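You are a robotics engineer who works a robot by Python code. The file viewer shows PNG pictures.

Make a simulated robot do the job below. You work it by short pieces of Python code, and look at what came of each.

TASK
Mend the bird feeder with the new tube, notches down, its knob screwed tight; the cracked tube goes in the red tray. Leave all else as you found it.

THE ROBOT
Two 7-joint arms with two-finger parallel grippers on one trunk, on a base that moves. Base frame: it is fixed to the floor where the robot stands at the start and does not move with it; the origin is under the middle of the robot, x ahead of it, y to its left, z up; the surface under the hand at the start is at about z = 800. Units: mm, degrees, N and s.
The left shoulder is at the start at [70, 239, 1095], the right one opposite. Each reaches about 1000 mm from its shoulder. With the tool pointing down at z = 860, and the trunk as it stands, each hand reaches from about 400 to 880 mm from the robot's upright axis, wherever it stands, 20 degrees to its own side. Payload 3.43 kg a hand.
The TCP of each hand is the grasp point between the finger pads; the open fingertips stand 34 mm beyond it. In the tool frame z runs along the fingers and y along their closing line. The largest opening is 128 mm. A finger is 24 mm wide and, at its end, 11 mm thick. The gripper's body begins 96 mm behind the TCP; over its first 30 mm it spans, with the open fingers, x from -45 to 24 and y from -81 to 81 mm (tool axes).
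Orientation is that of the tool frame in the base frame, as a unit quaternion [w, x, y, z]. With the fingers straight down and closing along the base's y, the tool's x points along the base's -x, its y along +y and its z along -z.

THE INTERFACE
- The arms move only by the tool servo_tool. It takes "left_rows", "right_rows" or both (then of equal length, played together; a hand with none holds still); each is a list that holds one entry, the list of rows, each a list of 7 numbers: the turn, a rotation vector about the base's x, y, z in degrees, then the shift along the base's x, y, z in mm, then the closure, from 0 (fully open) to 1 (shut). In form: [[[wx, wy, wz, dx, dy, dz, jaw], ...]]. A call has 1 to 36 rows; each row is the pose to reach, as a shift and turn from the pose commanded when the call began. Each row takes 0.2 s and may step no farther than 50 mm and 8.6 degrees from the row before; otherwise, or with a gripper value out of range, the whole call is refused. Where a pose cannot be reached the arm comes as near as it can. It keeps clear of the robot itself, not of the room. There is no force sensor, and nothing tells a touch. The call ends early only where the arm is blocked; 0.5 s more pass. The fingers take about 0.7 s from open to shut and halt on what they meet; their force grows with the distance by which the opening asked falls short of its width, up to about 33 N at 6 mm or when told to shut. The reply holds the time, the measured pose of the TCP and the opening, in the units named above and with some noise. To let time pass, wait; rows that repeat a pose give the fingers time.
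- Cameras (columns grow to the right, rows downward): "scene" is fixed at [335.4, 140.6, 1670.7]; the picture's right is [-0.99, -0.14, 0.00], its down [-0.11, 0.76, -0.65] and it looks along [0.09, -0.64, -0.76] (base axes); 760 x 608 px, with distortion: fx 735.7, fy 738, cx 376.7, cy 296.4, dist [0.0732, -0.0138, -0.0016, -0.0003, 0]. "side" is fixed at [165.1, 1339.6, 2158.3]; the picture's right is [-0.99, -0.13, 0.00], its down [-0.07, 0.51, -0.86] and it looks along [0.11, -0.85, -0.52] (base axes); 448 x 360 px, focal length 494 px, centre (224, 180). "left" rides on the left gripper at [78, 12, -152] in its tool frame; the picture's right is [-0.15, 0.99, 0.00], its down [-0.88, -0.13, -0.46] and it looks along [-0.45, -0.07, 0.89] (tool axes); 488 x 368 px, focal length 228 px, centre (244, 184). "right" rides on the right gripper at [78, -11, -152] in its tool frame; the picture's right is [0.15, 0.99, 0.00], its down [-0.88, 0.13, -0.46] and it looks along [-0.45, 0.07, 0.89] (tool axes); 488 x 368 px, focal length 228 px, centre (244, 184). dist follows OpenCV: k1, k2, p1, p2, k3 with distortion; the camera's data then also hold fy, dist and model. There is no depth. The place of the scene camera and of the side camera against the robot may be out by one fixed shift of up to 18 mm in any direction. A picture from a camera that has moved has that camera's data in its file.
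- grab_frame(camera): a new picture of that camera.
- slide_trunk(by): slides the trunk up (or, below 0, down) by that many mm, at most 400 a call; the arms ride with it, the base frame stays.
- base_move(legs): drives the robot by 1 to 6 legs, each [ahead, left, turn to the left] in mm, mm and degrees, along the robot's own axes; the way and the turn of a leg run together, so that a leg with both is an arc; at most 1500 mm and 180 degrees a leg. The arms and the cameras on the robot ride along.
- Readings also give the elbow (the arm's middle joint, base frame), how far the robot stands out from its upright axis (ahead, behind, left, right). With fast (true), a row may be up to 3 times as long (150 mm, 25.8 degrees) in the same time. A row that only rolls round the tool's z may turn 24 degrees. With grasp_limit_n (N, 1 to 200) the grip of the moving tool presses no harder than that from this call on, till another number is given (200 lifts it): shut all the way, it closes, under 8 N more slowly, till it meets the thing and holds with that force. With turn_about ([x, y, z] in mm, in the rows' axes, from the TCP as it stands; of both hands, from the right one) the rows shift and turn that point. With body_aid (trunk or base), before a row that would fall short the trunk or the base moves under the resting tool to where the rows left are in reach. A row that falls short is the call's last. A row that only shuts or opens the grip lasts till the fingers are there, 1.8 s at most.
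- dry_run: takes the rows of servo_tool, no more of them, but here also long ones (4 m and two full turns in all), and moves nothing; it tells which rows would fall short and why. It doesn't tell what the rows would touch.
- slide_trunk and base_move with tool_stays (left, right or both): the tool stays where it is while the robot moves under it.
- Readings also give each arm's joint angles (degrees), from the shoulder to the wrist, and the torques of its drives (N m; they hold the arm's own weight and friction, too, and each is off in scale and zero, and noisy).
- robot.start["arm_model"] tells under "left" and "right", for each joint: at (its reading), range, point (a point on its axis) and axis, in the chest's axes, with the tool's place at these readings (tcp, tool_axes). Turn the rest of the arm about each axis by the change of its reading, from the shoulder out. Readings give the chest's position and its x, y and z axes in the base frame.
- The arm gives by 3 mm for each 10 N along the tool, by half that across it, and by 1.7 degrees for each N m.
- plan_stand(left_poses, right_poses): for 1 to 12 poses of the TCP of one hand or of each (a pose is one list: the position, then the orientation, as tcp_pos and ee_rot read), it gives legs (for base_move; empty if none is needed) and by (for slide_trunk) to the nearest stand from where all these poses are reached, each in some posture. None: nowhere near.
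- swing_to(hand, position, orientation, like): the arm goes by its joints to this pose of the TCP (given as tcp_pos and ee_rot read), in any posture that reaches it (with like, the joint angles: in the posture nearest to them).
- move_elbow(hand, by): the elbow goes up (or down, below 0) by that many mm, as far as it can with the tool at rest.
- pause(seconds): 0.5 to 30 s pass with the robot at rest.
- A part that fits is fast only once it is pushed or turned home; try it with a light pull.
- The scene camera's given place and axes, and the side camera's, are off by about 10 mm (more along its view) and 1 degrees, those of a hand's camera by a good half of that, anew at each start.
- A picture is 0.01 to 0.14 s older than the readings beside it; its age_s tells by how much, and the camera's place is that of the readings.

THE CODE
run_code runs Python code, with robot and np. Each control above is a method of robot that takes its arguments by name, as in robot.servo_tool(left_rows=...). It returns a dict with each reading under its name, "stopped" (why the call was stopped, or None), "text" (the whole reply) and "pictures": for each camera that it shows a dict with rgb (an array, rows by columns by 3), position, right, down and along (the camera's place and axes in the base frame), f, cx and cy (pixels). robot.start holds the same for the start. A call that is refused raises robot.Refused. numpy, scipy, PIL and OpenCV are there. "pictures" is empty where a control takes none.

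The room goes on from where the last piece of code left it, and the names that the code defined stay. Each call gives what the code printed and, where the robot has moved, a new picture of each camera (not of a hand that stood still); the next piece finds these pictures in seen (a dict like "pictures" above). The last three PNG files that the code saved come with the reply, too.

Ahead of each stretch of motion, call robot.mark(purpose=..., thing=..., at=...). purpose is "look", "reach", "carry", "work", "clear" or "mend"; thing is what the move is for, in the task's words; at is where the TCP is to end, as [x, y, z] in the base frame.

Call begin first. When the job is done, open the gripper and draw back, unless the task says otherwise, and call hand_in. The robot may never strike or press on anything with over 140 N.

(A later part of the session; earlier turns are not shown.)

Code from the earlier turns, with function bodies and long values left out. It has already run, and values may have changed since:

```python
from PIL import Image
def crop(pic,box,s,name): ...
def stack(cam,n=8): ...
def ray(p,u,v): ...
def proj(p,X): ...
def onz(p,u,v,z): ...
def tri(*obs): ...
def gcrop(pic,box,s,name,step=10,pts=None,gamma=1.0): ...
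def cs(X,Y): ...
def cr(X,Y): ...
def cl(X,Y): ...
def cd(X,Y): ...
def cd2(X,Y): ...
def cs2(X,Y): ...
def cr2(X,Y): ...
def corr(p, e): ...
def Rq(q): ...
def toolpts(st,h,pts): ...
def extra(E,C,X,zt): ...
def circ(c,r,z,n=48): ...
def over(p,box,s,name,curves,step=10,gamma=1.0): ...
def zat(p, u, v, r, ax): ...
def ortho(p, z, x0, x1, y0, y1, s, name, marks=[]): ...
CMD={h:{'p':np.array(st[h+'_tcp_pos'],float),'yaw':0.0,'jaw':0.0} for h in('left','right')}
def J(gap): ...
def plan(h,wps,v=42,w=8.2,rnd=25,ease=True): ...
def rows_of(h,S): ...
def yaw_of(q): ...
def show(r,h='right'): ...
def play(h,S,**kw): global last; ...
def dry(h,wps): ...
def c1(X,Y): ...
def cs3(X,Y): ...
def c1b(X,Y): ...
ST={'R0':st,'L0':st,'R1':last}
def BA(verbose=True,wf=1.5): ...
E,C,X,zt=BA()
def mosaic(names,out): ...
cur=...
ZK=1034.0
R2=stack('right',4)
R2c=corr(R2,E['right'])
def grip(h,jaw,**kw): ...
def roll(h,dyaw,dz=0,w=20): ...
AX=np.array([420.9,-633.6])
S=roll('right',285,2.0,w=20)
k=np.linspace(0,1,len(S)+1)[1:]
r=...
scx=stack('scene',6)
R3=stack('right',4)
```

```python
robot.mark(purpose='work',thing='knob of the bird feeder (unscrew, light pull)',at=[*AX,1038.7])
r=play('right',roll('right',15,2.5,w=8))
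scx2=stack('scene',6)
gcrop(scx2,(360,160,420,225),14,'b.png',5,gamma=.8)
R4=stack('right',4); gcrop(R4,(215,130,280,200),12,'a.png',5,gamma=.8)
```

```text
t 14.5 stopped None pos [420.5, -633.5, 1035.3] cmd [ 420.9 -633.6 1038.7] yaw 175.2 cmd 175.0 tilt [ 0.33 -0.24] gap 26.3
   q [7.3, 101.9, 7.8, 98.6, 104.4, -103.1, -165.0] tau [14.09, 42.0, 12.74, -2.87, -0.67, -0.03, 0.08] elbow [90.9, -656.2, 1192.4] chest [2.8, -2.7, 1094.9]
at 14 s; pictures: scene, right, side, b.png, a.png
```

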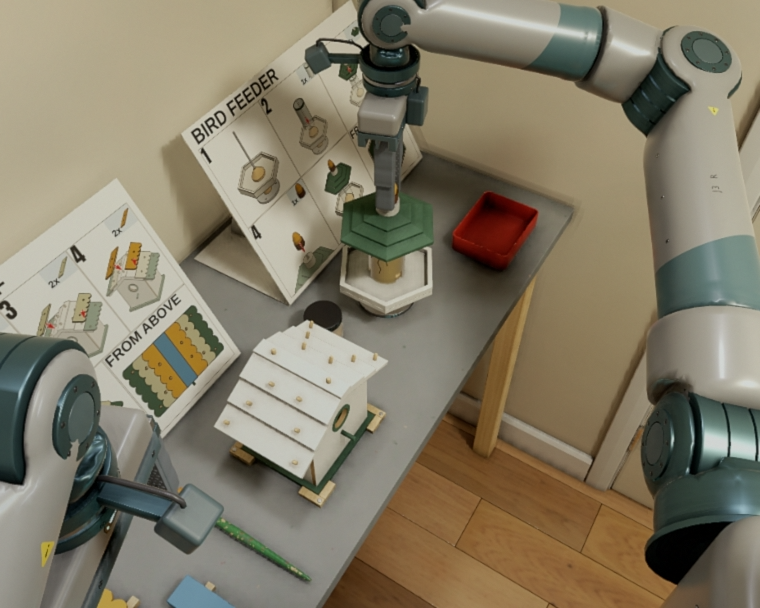

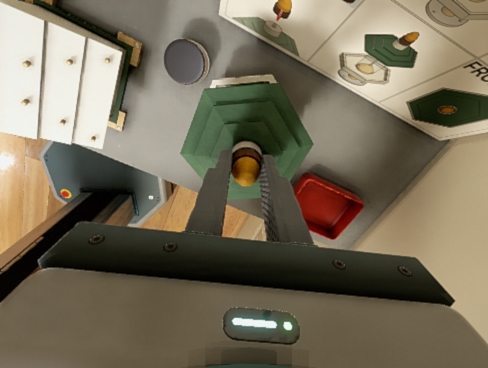

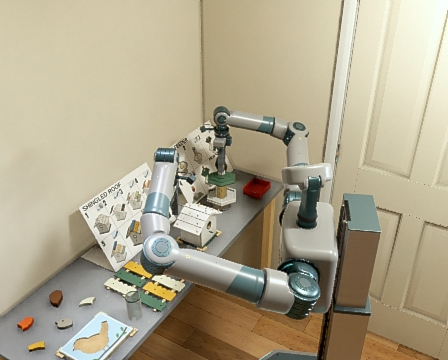

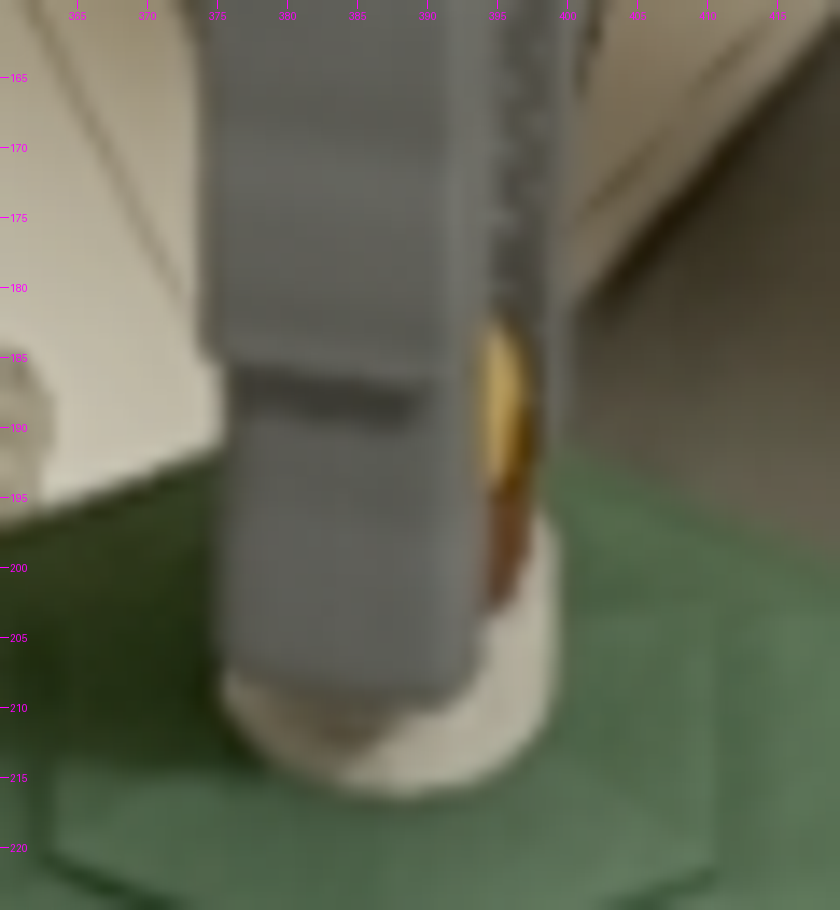

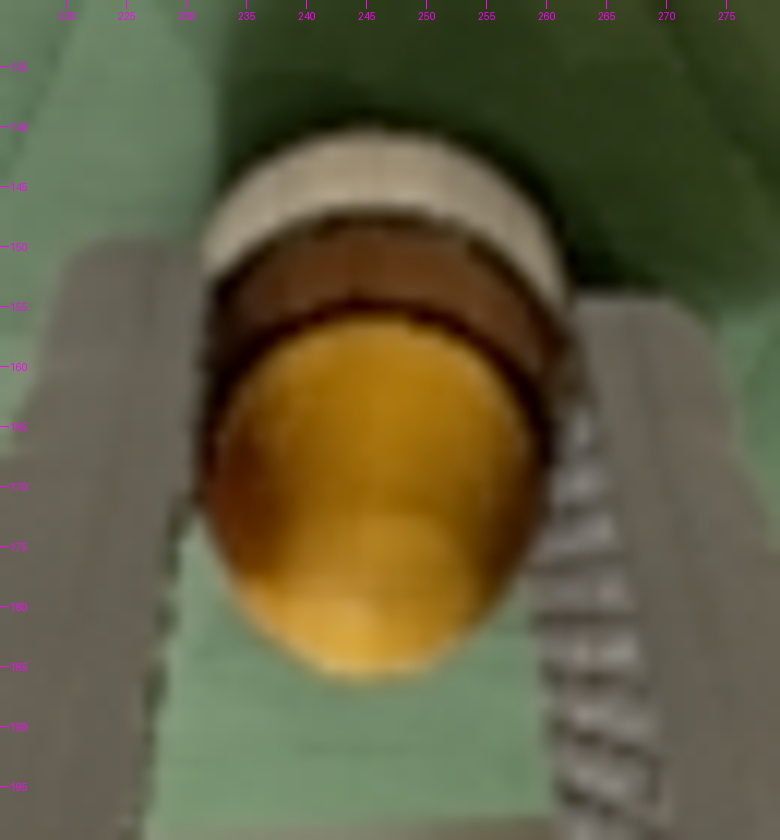

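```python
AX=np.array([420.7,-633.6])
def rewind(z,yaw,gap=38):
    c=CMD['right']; S0_=np.array([np.r_[AX,z,c['yaw'],J(gap)]]*2)
    n=int(np.ceil(abs(yaw-c['yaw'])/22))+1; w=np.ones(n); w[[0,-1]]=.5; s=np.cumsum(w)/w.sum()
    S=np.array([np.r_[AX,z,c['yaw']+(yaw-c['yaw'])*k,J(gap)] for k in s])
    return play('right',np.vstack([S0_,S]))
robot.mark(purpose='work',thing='knob of the bird feeder (unscrew)',at=[*AX,1039])
r=rewind(1035.0,-168)
scx3=stack('scene',6)
r=grip('right',1.0)
r=play('right',roll('right',343,3.8,w=21))
gcrop(scx3,(360,160,420,225),14,'b.png',5,gamma=.8)
R4=stack('right',4); gcrop(R4,(215,130,280,200),12,'a.png',5,gamma=.8)
```

```text
t 18.8 stopped None pos [419.7, -633.8, 1035.2] cmd [ 420.7 -633.6 1035. ] yaw -168.0 cmd -168.0 tilt [0.22 0.14] gap 38.3
   q [-2.5, 136.5, -24.0, 98.6, 137.3, -64.9, 156.1] tau [11.61, 31.74, 4.61, -3.87, -0.05, -0.13, 0.2] elbow [110.1, -543.2, 1392.9] chest [4.1, -1.9, 1093.9]
t 19.3 stopped None pos [420.6, -633.8, 1034.4] cmd [ 420.7 -633.6 1035. ] yaw -168.0 cmd -168.0 tilt [ 0. -0.] gap 26.7
   q [-2.2, 136.4, -24.1, 98.6, 137.4, -64.9, 156.0] tau [11.16, 30.16, 3.7, -4.92, -0.42, 0.11, 0.24] elbow [113.8, -544.7, 1391.7] chest [4.0, -1.5, 1093.9]
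t 23.5 stopped None pos [419.9, -633.6, 1036.9] cmd [ 420.7 -633.6 1038.8] yaw 175.3 cmd 175.0 tilt [ 0.22 -0.12] gap 26.7
   q [7.4, 101.9, 7.8, 98.6, 104.3, -103.1, -164.8] tau [13.16, 41.17, 11.81, -2.34, -0.54, -0.24, 0.02] elbow [90.6, -658.0, 1190.2] chest [3.3, -2.3, 1095.7]
at 23 s; pictures: scene, side, b.png, a.png
```

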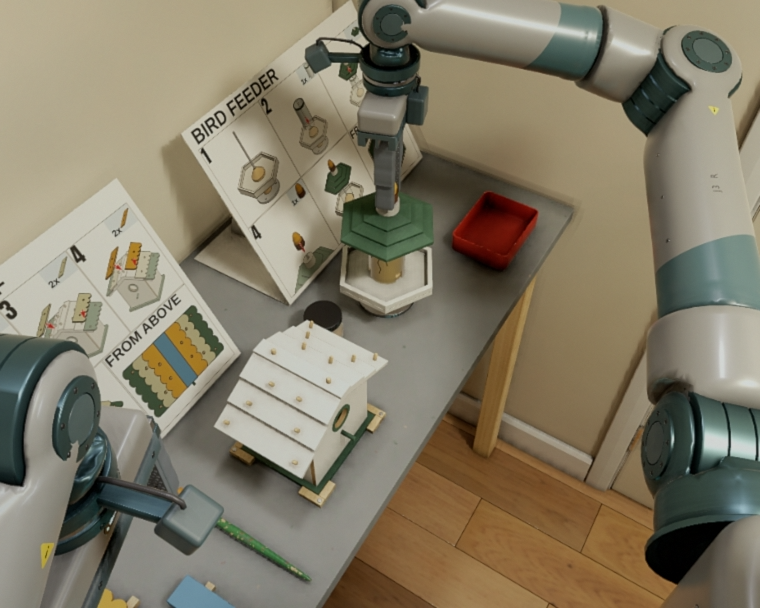

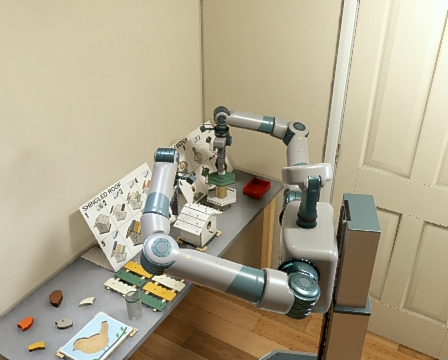

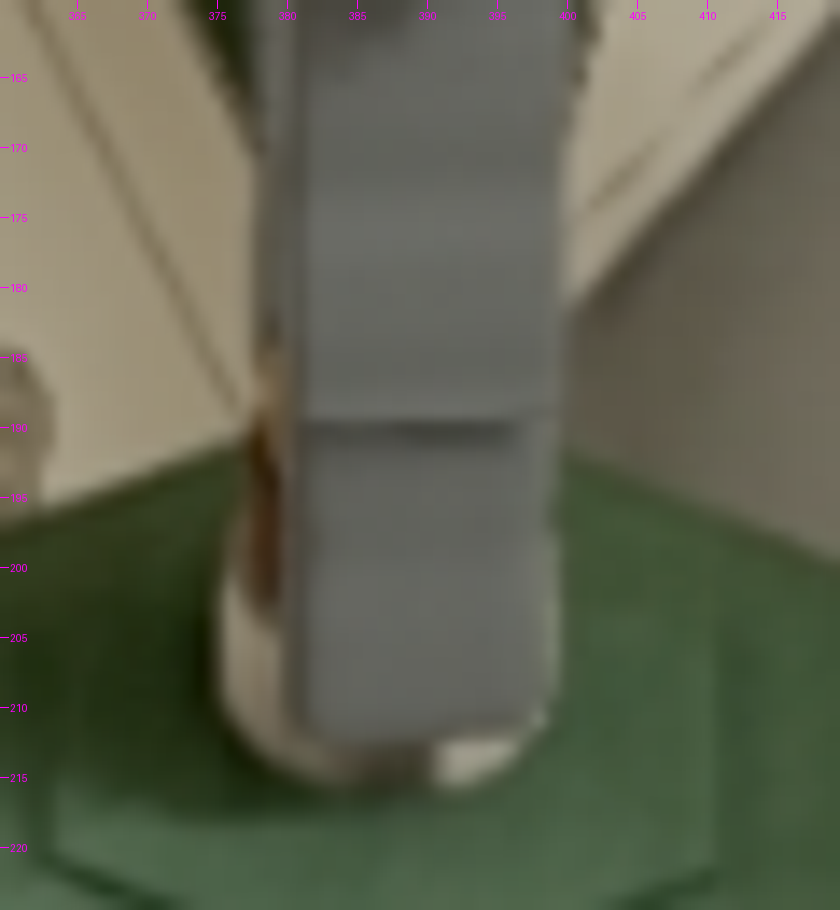

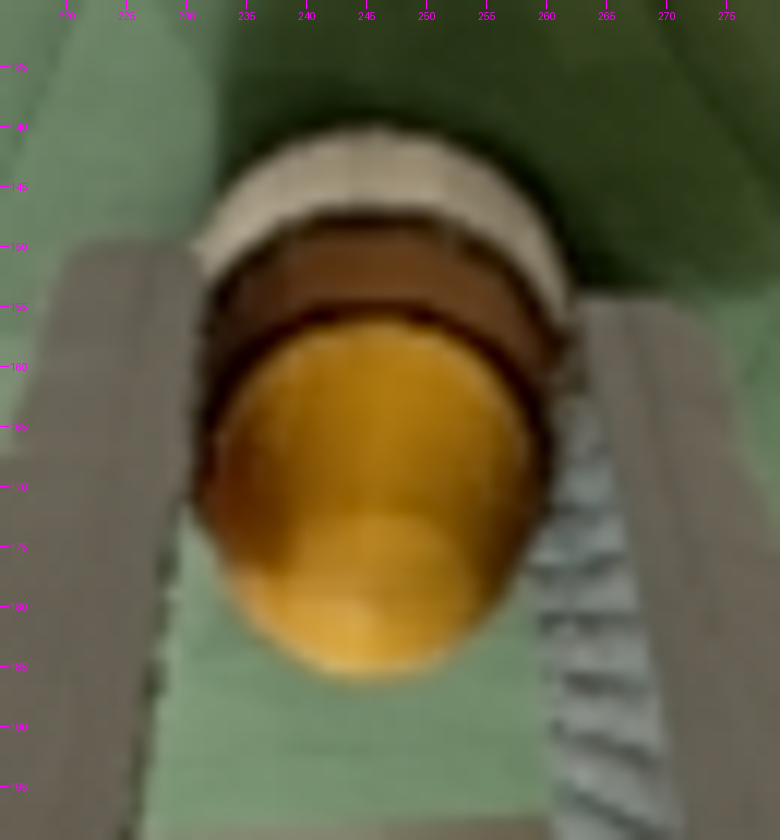

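```python
robot.mark(purpose='work',thing='knob of the bird feeder (unscrew)',at=[*AX,1040.5])
r=rewind(1036.4,-168)
r=grip('right',1.0)
r=play('right',roll('right',343,4.2,w=21))
gcrop(stack('scene',6),(360,160,420,225),14,'b.png',5,gamma=.8)
R4=stack('right',4); gcrop(R4,(215,130,280,200),12,'a.png',5,gamma=.8)
```

```text
t 27.7 stopped None pos [421.0, -634.8, 1035.0] cmd [ 420.7 -633.6 1036.4] yaw -168.0 cmd -168.0 tilt [ 0.35 -0.08] gap 37.6
   q [-2.6, 136.7, -24.1, 98.4, 137.9, -65.0, 155.6] tau [12.1, 31.17, 3.99, -4.23, 0.12, -0.19, 0.14] elbow [114.5, -542.5, 1397.1] chest [3.4, -2.6, 1095.2]
t 28.3 stopped None pos [420.0, -634.1, 1035.6] cmd [ 420.7 -633.6 1036.4] yaw -168.0 cmd -168.0 tilt [-0.08 -0.35] gap 26.6
   q [-2.3, 136.6, -24.3, 98.6, 138.0, -64.8, 155.6] tau [13.44, 31.45, 3.08, -4.92, -0.4, -0.01, 0.19] elbow [111.7, -543.4, 1397.7] chest [2.7, -2.7, 1095.6]
t 32.6 stopped None pos [421.1, -633.6, 1037.4] cmd [ 420.7 -633.6 1040.6] yaw 175.1 cmd 175.0 tilt [ 0.22 -0.12] gap 26.2
   q [7.2, 102.0, 8.1, 98.5, 104.5, -103.3, -164.9] tau [12.87, 40.81, 11.44, -1.86, -0.6, -0.09, 0.08] elbow [90.3, -657.2, 1190.1] chest [4.2, -2.0, 1094.3]
at 33 s; pictures: scene, side, b.png, a.png
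```

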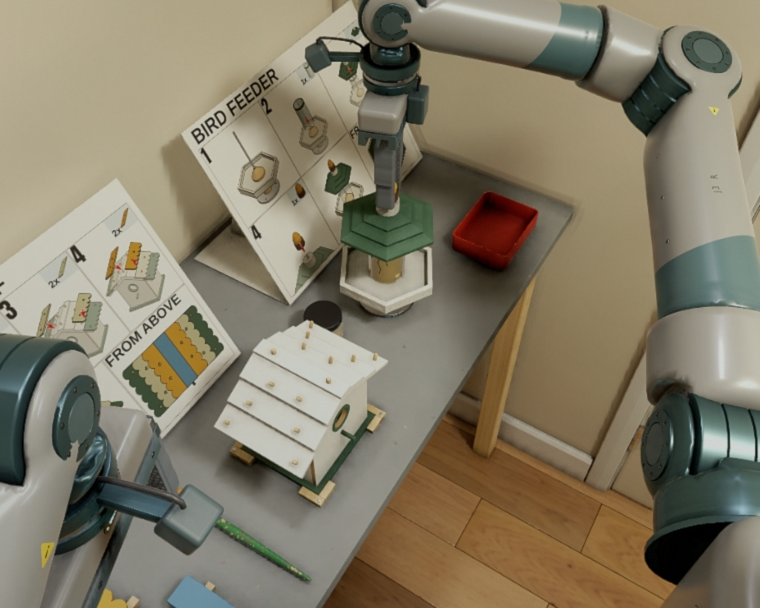

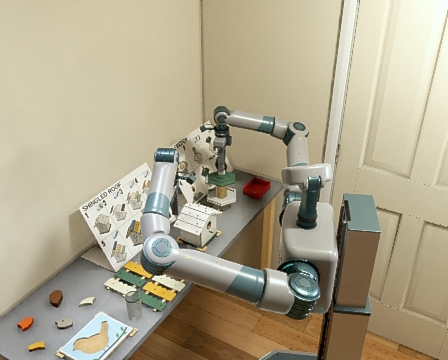

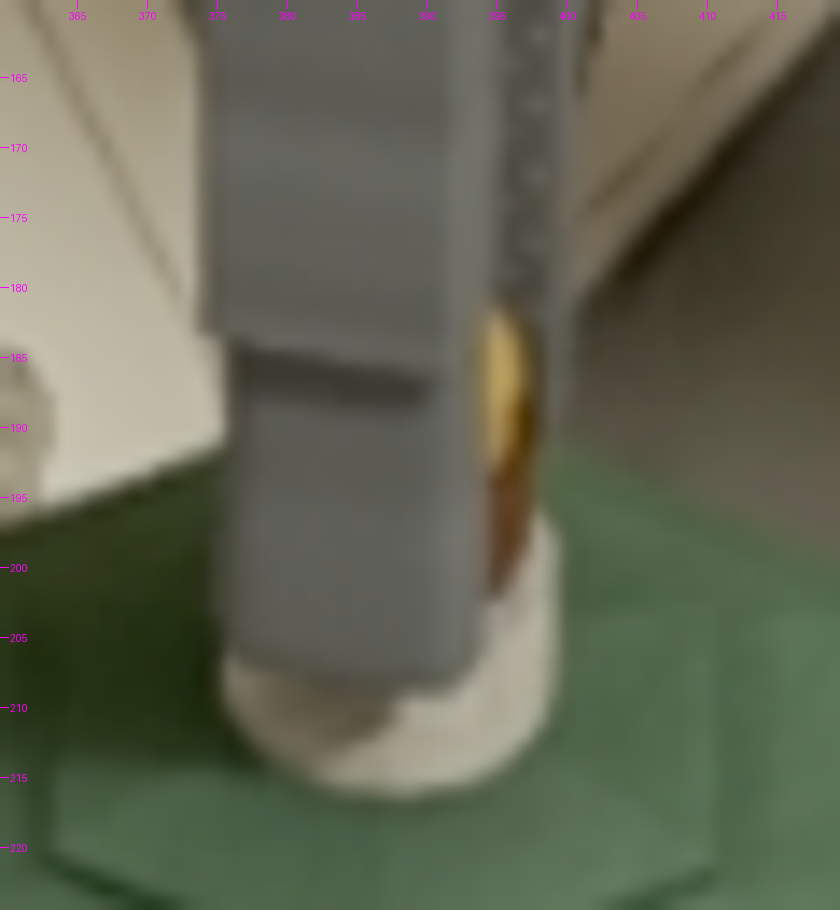

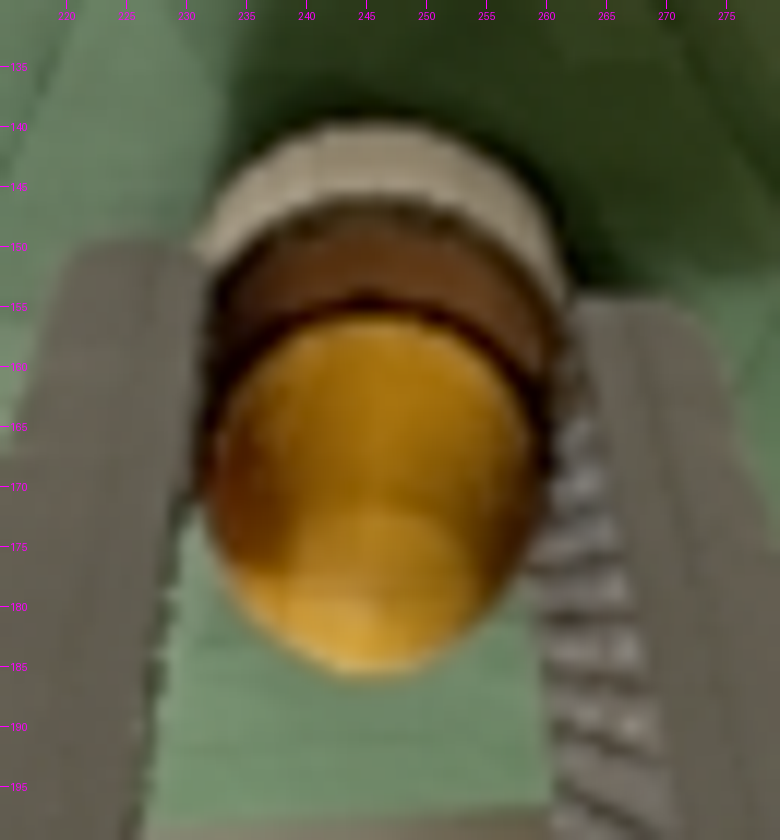

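```python
total=340+343+343
for i in range(2):
    z0=1034.0+1.2*total/360
    robot.mark(purpose='work',thing='knob of the bird feeder (unscrew)',at=[*AX,z0+4.4])
    r=rewind(z0,-168); r=grip('right',1.0)
    r=play('right',roll('right',343,4.4,w=21)); total+=343
    lag=CMD['right']['p'][2]-r['right_tcp_pos'][2]; print('total',total,'lag',lag)
    if lag<1.6 or r['right_joint torques'][1]<38 or r['stopped']: break
gcrop(stack('scene',6),(360,160,420,225),14,'b.png',5,gamma=.8)
R4=stack('right',4); gcrop(R4,(215,130,280,200),12,'a.png',5,gamma=.8)
```

```text
t 36.8 stopped None pos [421.5, -633.8, 1036.9] cmd [ 420.7 -633.6 1037.4] yaw -168.1 cmd -168.0 tilt [ 0.26 -0.32] gap 38.3
   q [-2.6, 136.8, -24.2, 98.3, 138.3, -65.1, 155.4] tau [13.03, 31.3, 3.81, -4.24, 0.12, -0.22, 0.25] elbow [112.0, -542.5, 1396.5] chest [3.9, -2.5, 1094.0]
t 37.4 stopped None pos [421.3, -633.7, 1037.0] cmd [ 420.7 -633.6 1037.4] yaw -168.0 cmd -168.0 tilt [0.23 0.02] gap 26.7
   q [-2.6, 137.0, -24.2, 98.5, 138.1, -64.8, 155.6] tau [13.28, 31.28, 5.14, -4.44, 0.0, -0.11, 0.26] elbow [114.1, -542.5, 1397.7] chest [3.8, -2.6, 1093.9]
t 41.5 stopped None pos [420.5, -632.9, 1039.4] cmd [ 420.7 -633.6 1041.8] yaw 175.3 cmd 175.0 tilt [ 0.45 -0.25] gap 26.6
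   q [6.7, 102.2, 8.4, 98.2, 104.7, -103.2, -165.2] tau [14.26, 42.89, 12.55, -3.25, -0.97, -0.17, 0.16] elbow [91.0, -655.6, 1192.9] chest [3.4, -2.2, 1094.5]
total 1369 lag 2.4200000000000728
t 45.9 stopped None pos [420.5, -633.4, 1038.5] cmd [ 420.7 -633.6 1038.6] yaw -168.0 cmd -168.0 tilt [0.09 0.24] gap 38.2
   q [-1.3, 134.8, -22.4, 98.4, 135.2, -67.0, 157.9] tau [12.24, 29.75, 5.29, -4.75, 0.06, -0.34, 0.12] elbow [106.8, -554.0, 1393.6] chest [3.0, -2.2, 1094.0]
t 46.5 stopped None pos [420.0, -633.7, 1039.4] cmd [ 420.7 -633.6 1038.6] yaw -168.1 cmd -168.0 tilt [ 0.24 -0.09] gap 26.9
   q [-1.2, 134.7, -22.4, 98.3, 135.3, -67.1, 157.8] tau [12.14, 30.97, 3.58, -5.2, -0.37, -0.2, 0.13] elbow [107.3, -553.5, 1386.3] chest [4.4, -1.6, 1094.7]
t 50.5 stopped None pos [420.7, -634.2, 1042.2] cmd [ 420.7 -633.6 1043. ] yaw 175.1 cmd 175.0 tilt [ 0.34 -0.13] gap 26.9
   q [6.2, 102.1, 9.9, 97.8, 104.6, -104.1, -165.1] tau [10.6, 36.39, 8.52, -1.32, 0.05, -0.14, 0.1] elbow [91.1, -658.4, 1191.9] chest [3.4, -3.2, 1095.0]
total 1712 lag 0.7633333333333212
at 51 s; pictures: scene, right, side, b.png, a.png
```

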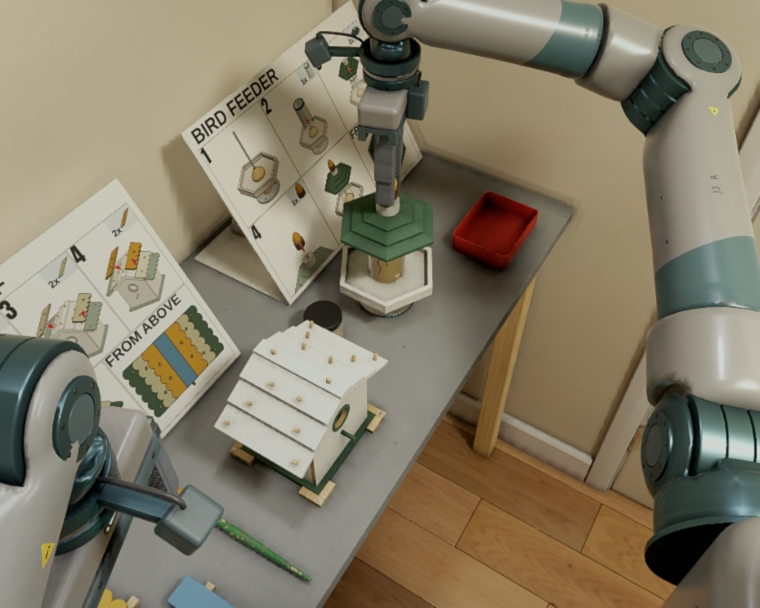

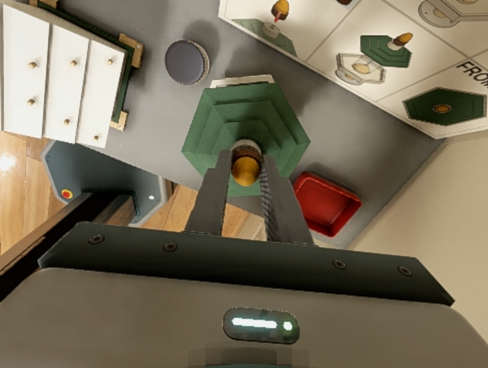

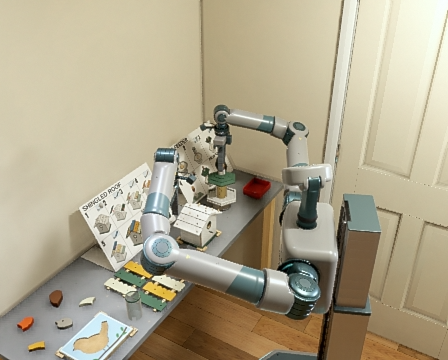

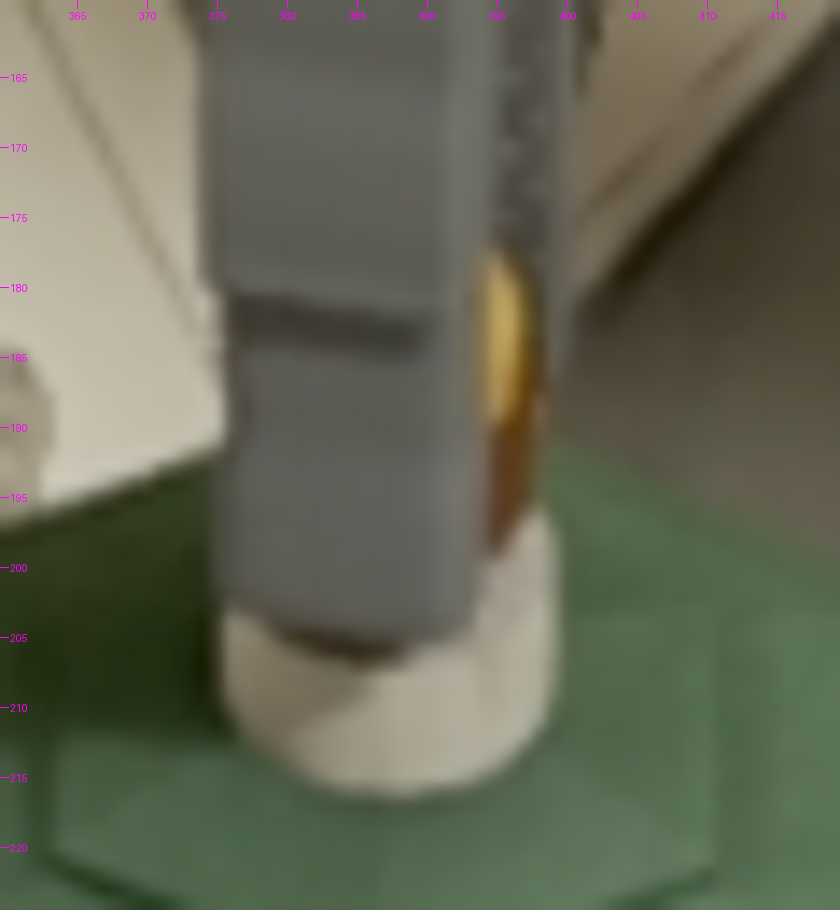

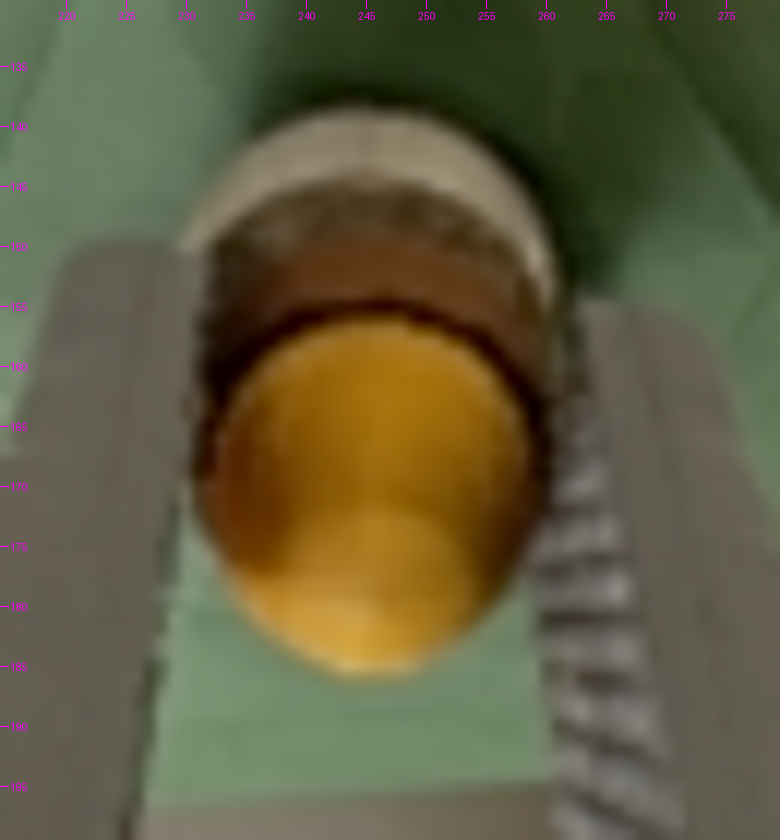

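```python
KNOBREF=R4
KP=np.array([282.,-640.])
w1=[([*AX,1058],175,1),([*AX,1072],172,1)]
w2=[([300,-639,1055],95,1),([*KP,940],8,1),([*KP,846],0,1)]
dry('right',w1+w2+[([*KP,832],0,1)])
robot.mark(purpose='carry',thing='knob of the bird feeder',at=[*KP,834])
S=plan('right',[([*AX,1072],175,1)]+w2,v=36,rnd=18)
print(S[:6].round(1),len(S))
```

```text
every row is in reach
[[ 4.2070e+02 -6.3360e+02  1.0537e+03  1.7500e+02  1.0000e+00]
 [ 4.1780e+02 -6.3370e+02  1.0698e+03  1.7310e+02  1.0000e+00]
 [ 4.0620e+02 -6.3430e+02  1.0700e+03  1.6540e+02  1.0000e+00]
 [ 3.9390e+02 -6.3480e+02  1.0682e+03  1.5720e+02  1.0000e+00]
 [ 3.8160e+02 -6.3530e+02  1.0665e+03  1.4910e+02  1.0000e+00]
 [ 3.6940e+02 -6.3590e+02  1.0648e+03  1.4100e+02  1.0000e+00]] 26
at 51 s; pictures: scene, side
```

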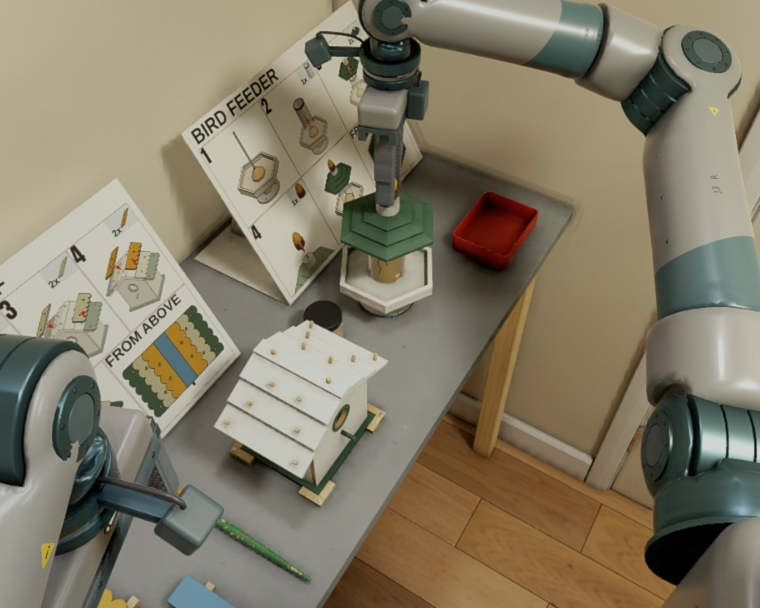

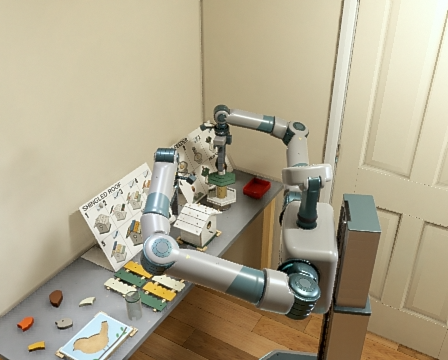

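```python
S2=np.vstack([[np.r_[AX,1047,175,1],np.r_[AX,1055,175,1],np.r_[AX,1064,175,1]],S[1:]])
r=play('right',S2)
sc4=stack('scene',8); R5=stack('right',4)
gcrop(sc4,(340,170,520,340),6,'b.png',10,gamma=.8)
gcrop(sc4,(370,180,405,220),20,'c.png',5,gamma=.8)
gcrop(R5,(150,60,340,240),5,'a.png',10,gamma=.8)
```

```text
t 56.6 stopped None pos [279.6, -639.2, 846.4] cmd [ 282. -640.  846.] yaw 0.0 cmd 0.0 tilt [ 0.11 -0.11] gap 26.9
   q [24.7, 121.1, -57.4, 119.6, 104.2, -52.7, 3.1] tau [4.86, 31.08, 5.28, -0.94, 0.08, -0.13, 0.22] elbow [1.5, -619.0, 1280.5] chest [3.1, -3.3, 1093.6]
at 57 s; pictures: scene, right, side, b.png, c.png, a.png
```

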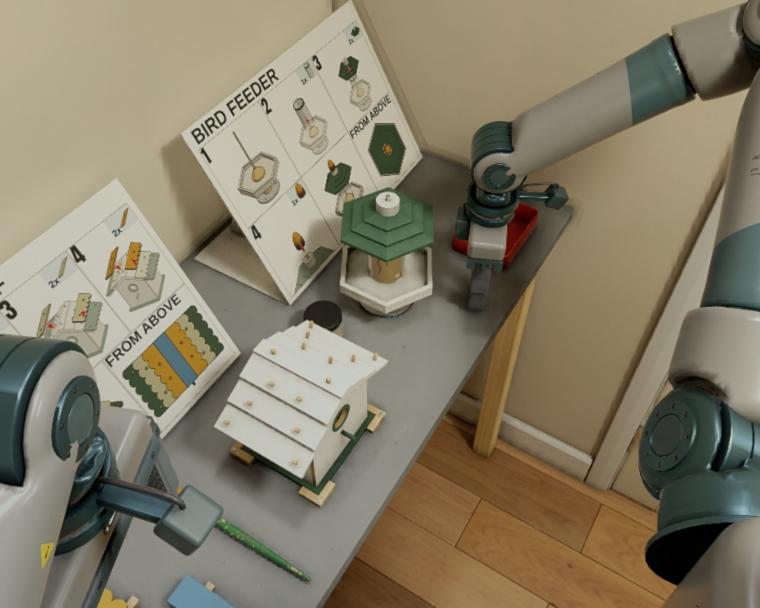

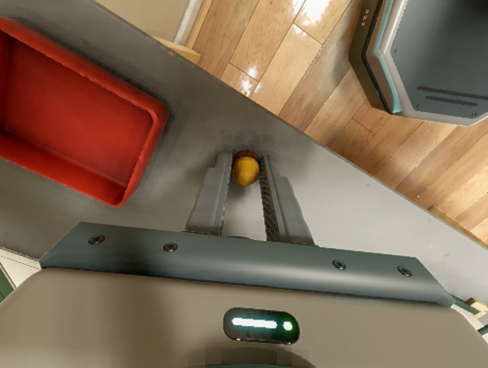

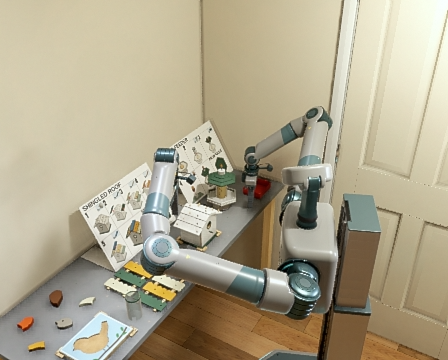

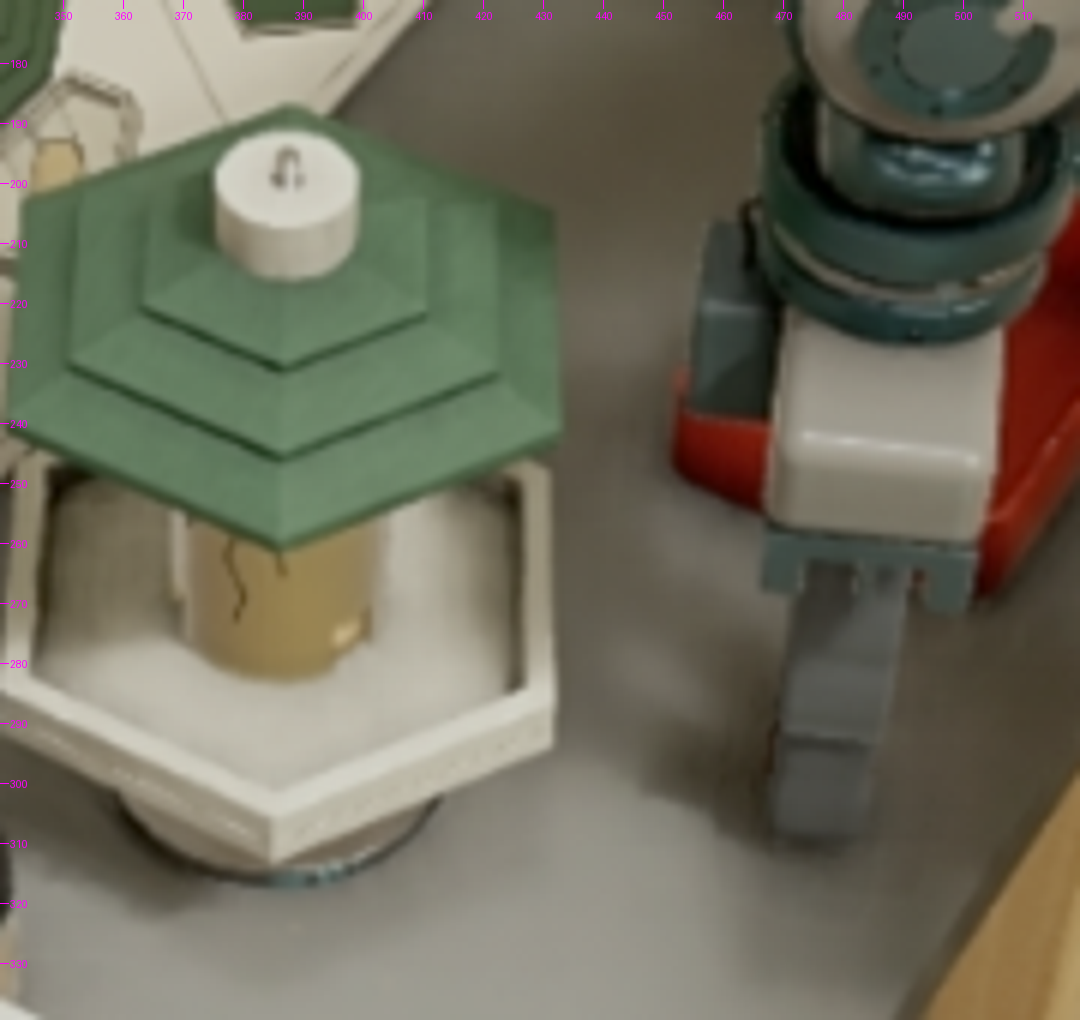

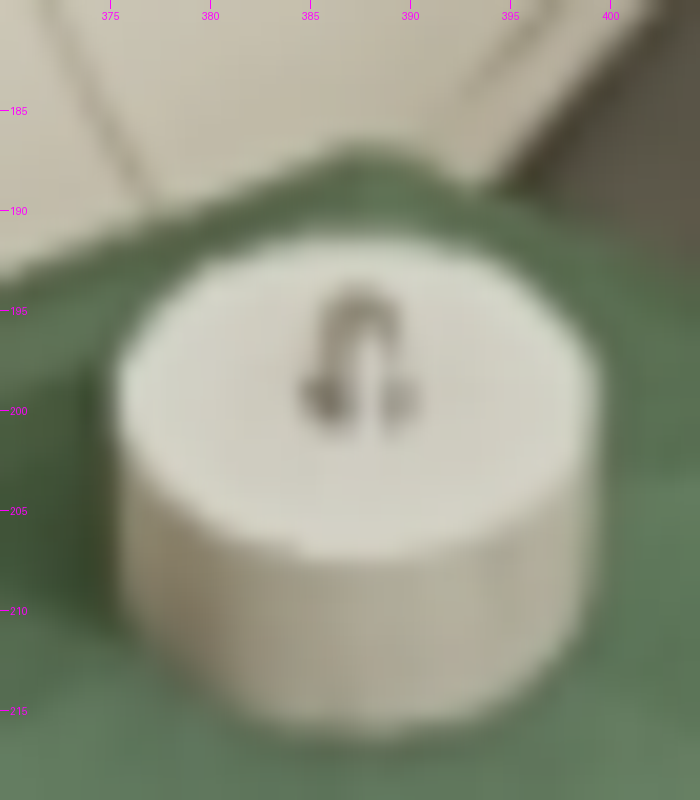

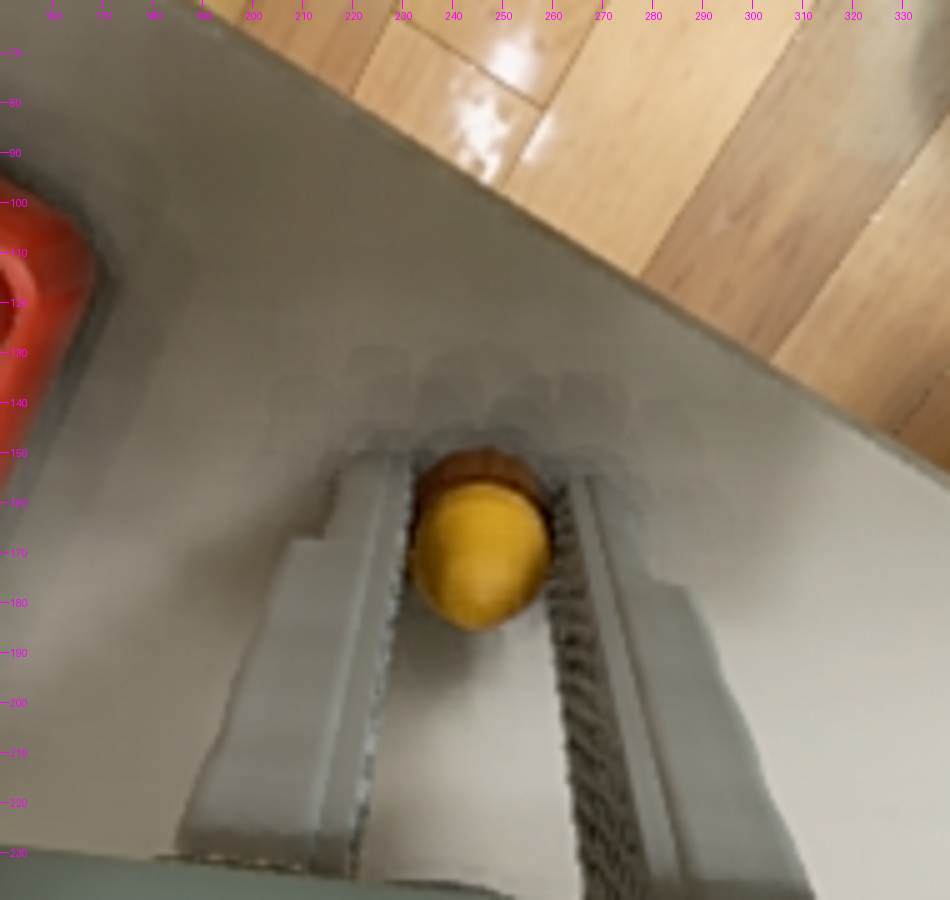

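```python
def line(h,p,n,jaw=None,yaw=None):
    c=CMD[h]; w=np.ones(n); 
    if n>=3: w[-1]=.5; w[0]=.7
    s=np.cumsum(w)/w.sum(); a=np.r_[c['p'],c['yaw'],c['jaw']]; b=np.r_[p,c['yaw'] if yaw is None else yaw,c['jaw'] if jaw is None else jaw]
    return a+np.outer(s,b-a)
r=play('right',line('right',[*KP,833.5],4))
R6=stack('right',4); gcrop(R6,(215,130,280,200),12,'a.png',5,gamma=.8)
```

```text
t 57.6 stopped None pos [279.8, -640.8, 836.4] cmd [ 282.  -640.   833.5] yaw 0.0 cmd 0.0 tilt [0. 0.] gap 26.9
   q [24.2, 120.2, -58.0, 119.2, 103.1, -51.7, 3.8] tau [3.21, 28.65, 4.46, -1.77, 0.19, -0.02, 0.01] elbow [5.5, -624.5, 1276.8] chest [2.6, -1.7, 1094.9]
at 58 s; pictures: scene, right, side, a.png
```

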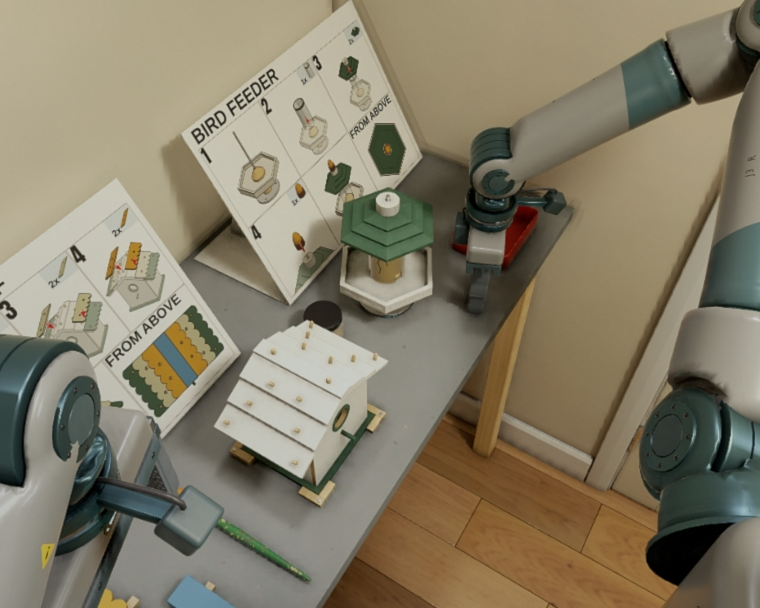

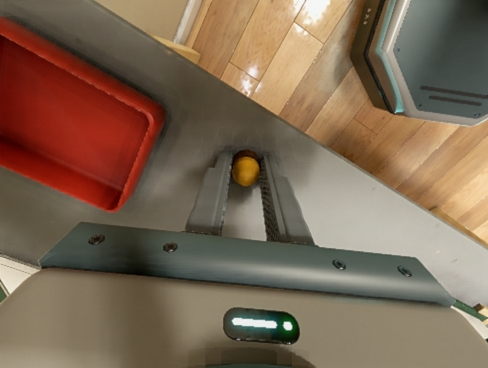

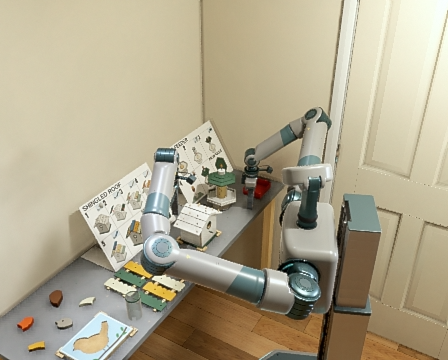

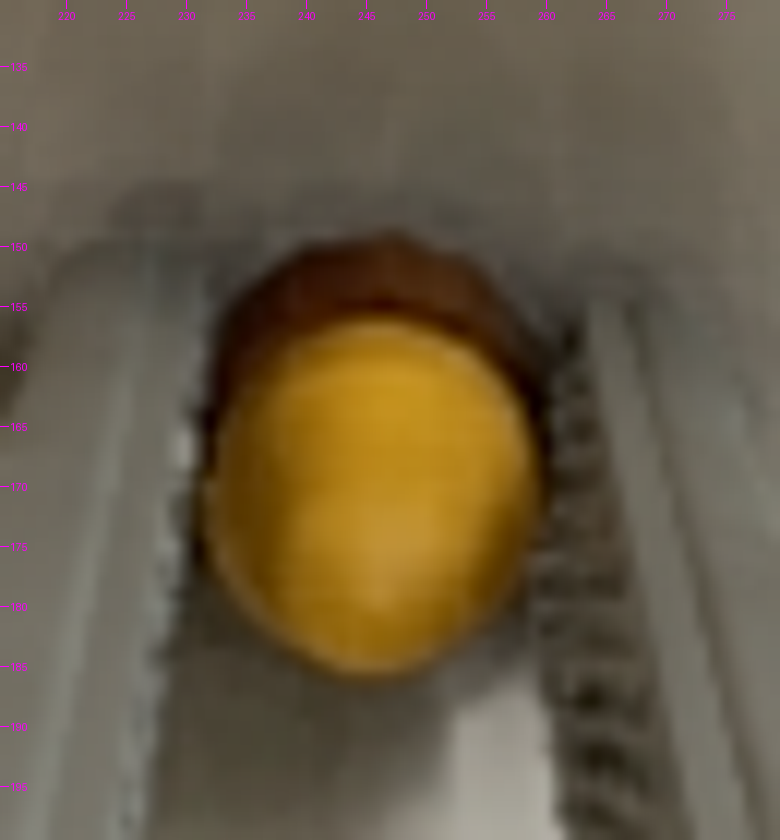

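```python
KNOB_SET=dict(cmd=[282,-640,836.3],meas=r['right_tcp_pos'])
robot.mark(purpose='clear',thing='knob of the bird feeder',at=[*KP,890])
r=play('right',np.array([np.r_[KP,835.5,0,J(36)],np.r_[KP,836.5,0,J(46)],np.r_[KP,845,0,J(48)]]))
R7=stack('right',4)
robot.mark(purpose='reach',thing='roof of the bird feeder',at=[421.5,-634,1018])
S=plan('right',[([*KP,960],0,J(50)),([305,-639,1050],0,J(52)),([385,-635,1068],0,J(52)),([421.5,-634,1058],0,J(52)),([421.5,-634,1018],0,J(50))],v=40,rnd=16)
r=play('right',S)
R8=stack('right',6); ST['R8']=last
cur=[circ(AX,16,997.5),circ(AX,16,981),circ(AX,3,1005,12)]
over(corr(R8,E['right']),(215,135,280,205),12,'a.png',cur,5,gamma=.8)
gcrop(stack('scene',6),(340,150,520,340),6,'b.png',10,gamma=.8)
```

```text
t 58.9 stopped None pos [280.5, -640.5, 844.5] cmd [ 282. -640.  845.] yaw 0.0 cmd 0.0 tilt [ 0.23 -0.11] gap 47.6
   q [24.6, 120.9, -57.4, 119.3, 104.2, -52.8, 3.1] tau [3.13, 31.85, 5.86, -1.1, 0.12, -0.35, 0.28] elbow [3.9, -619.8, 1280.3] chest [2.9, -2.8, 1094.0]
t 62.1 stopped None pos [422.2, -634.3, 1016.8] cmd [ 421.5 -634.  1018. ] yaw 0.0 cmd 0.0 tilt [0. 0.] gap 50.6
   q [2.4, 125.9, -17.3, 99.6, 124.6, -72.6, -2.2] tau [11.72, 32.81, 5.4, -3.11, 0.08, -0.1, 0.05] elbow [93.1, -591.5, 1337.0] chest [4.3, -3.0, 1093.1]
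at 62 s; pictures: scene, right, side, a.png, b.png
```

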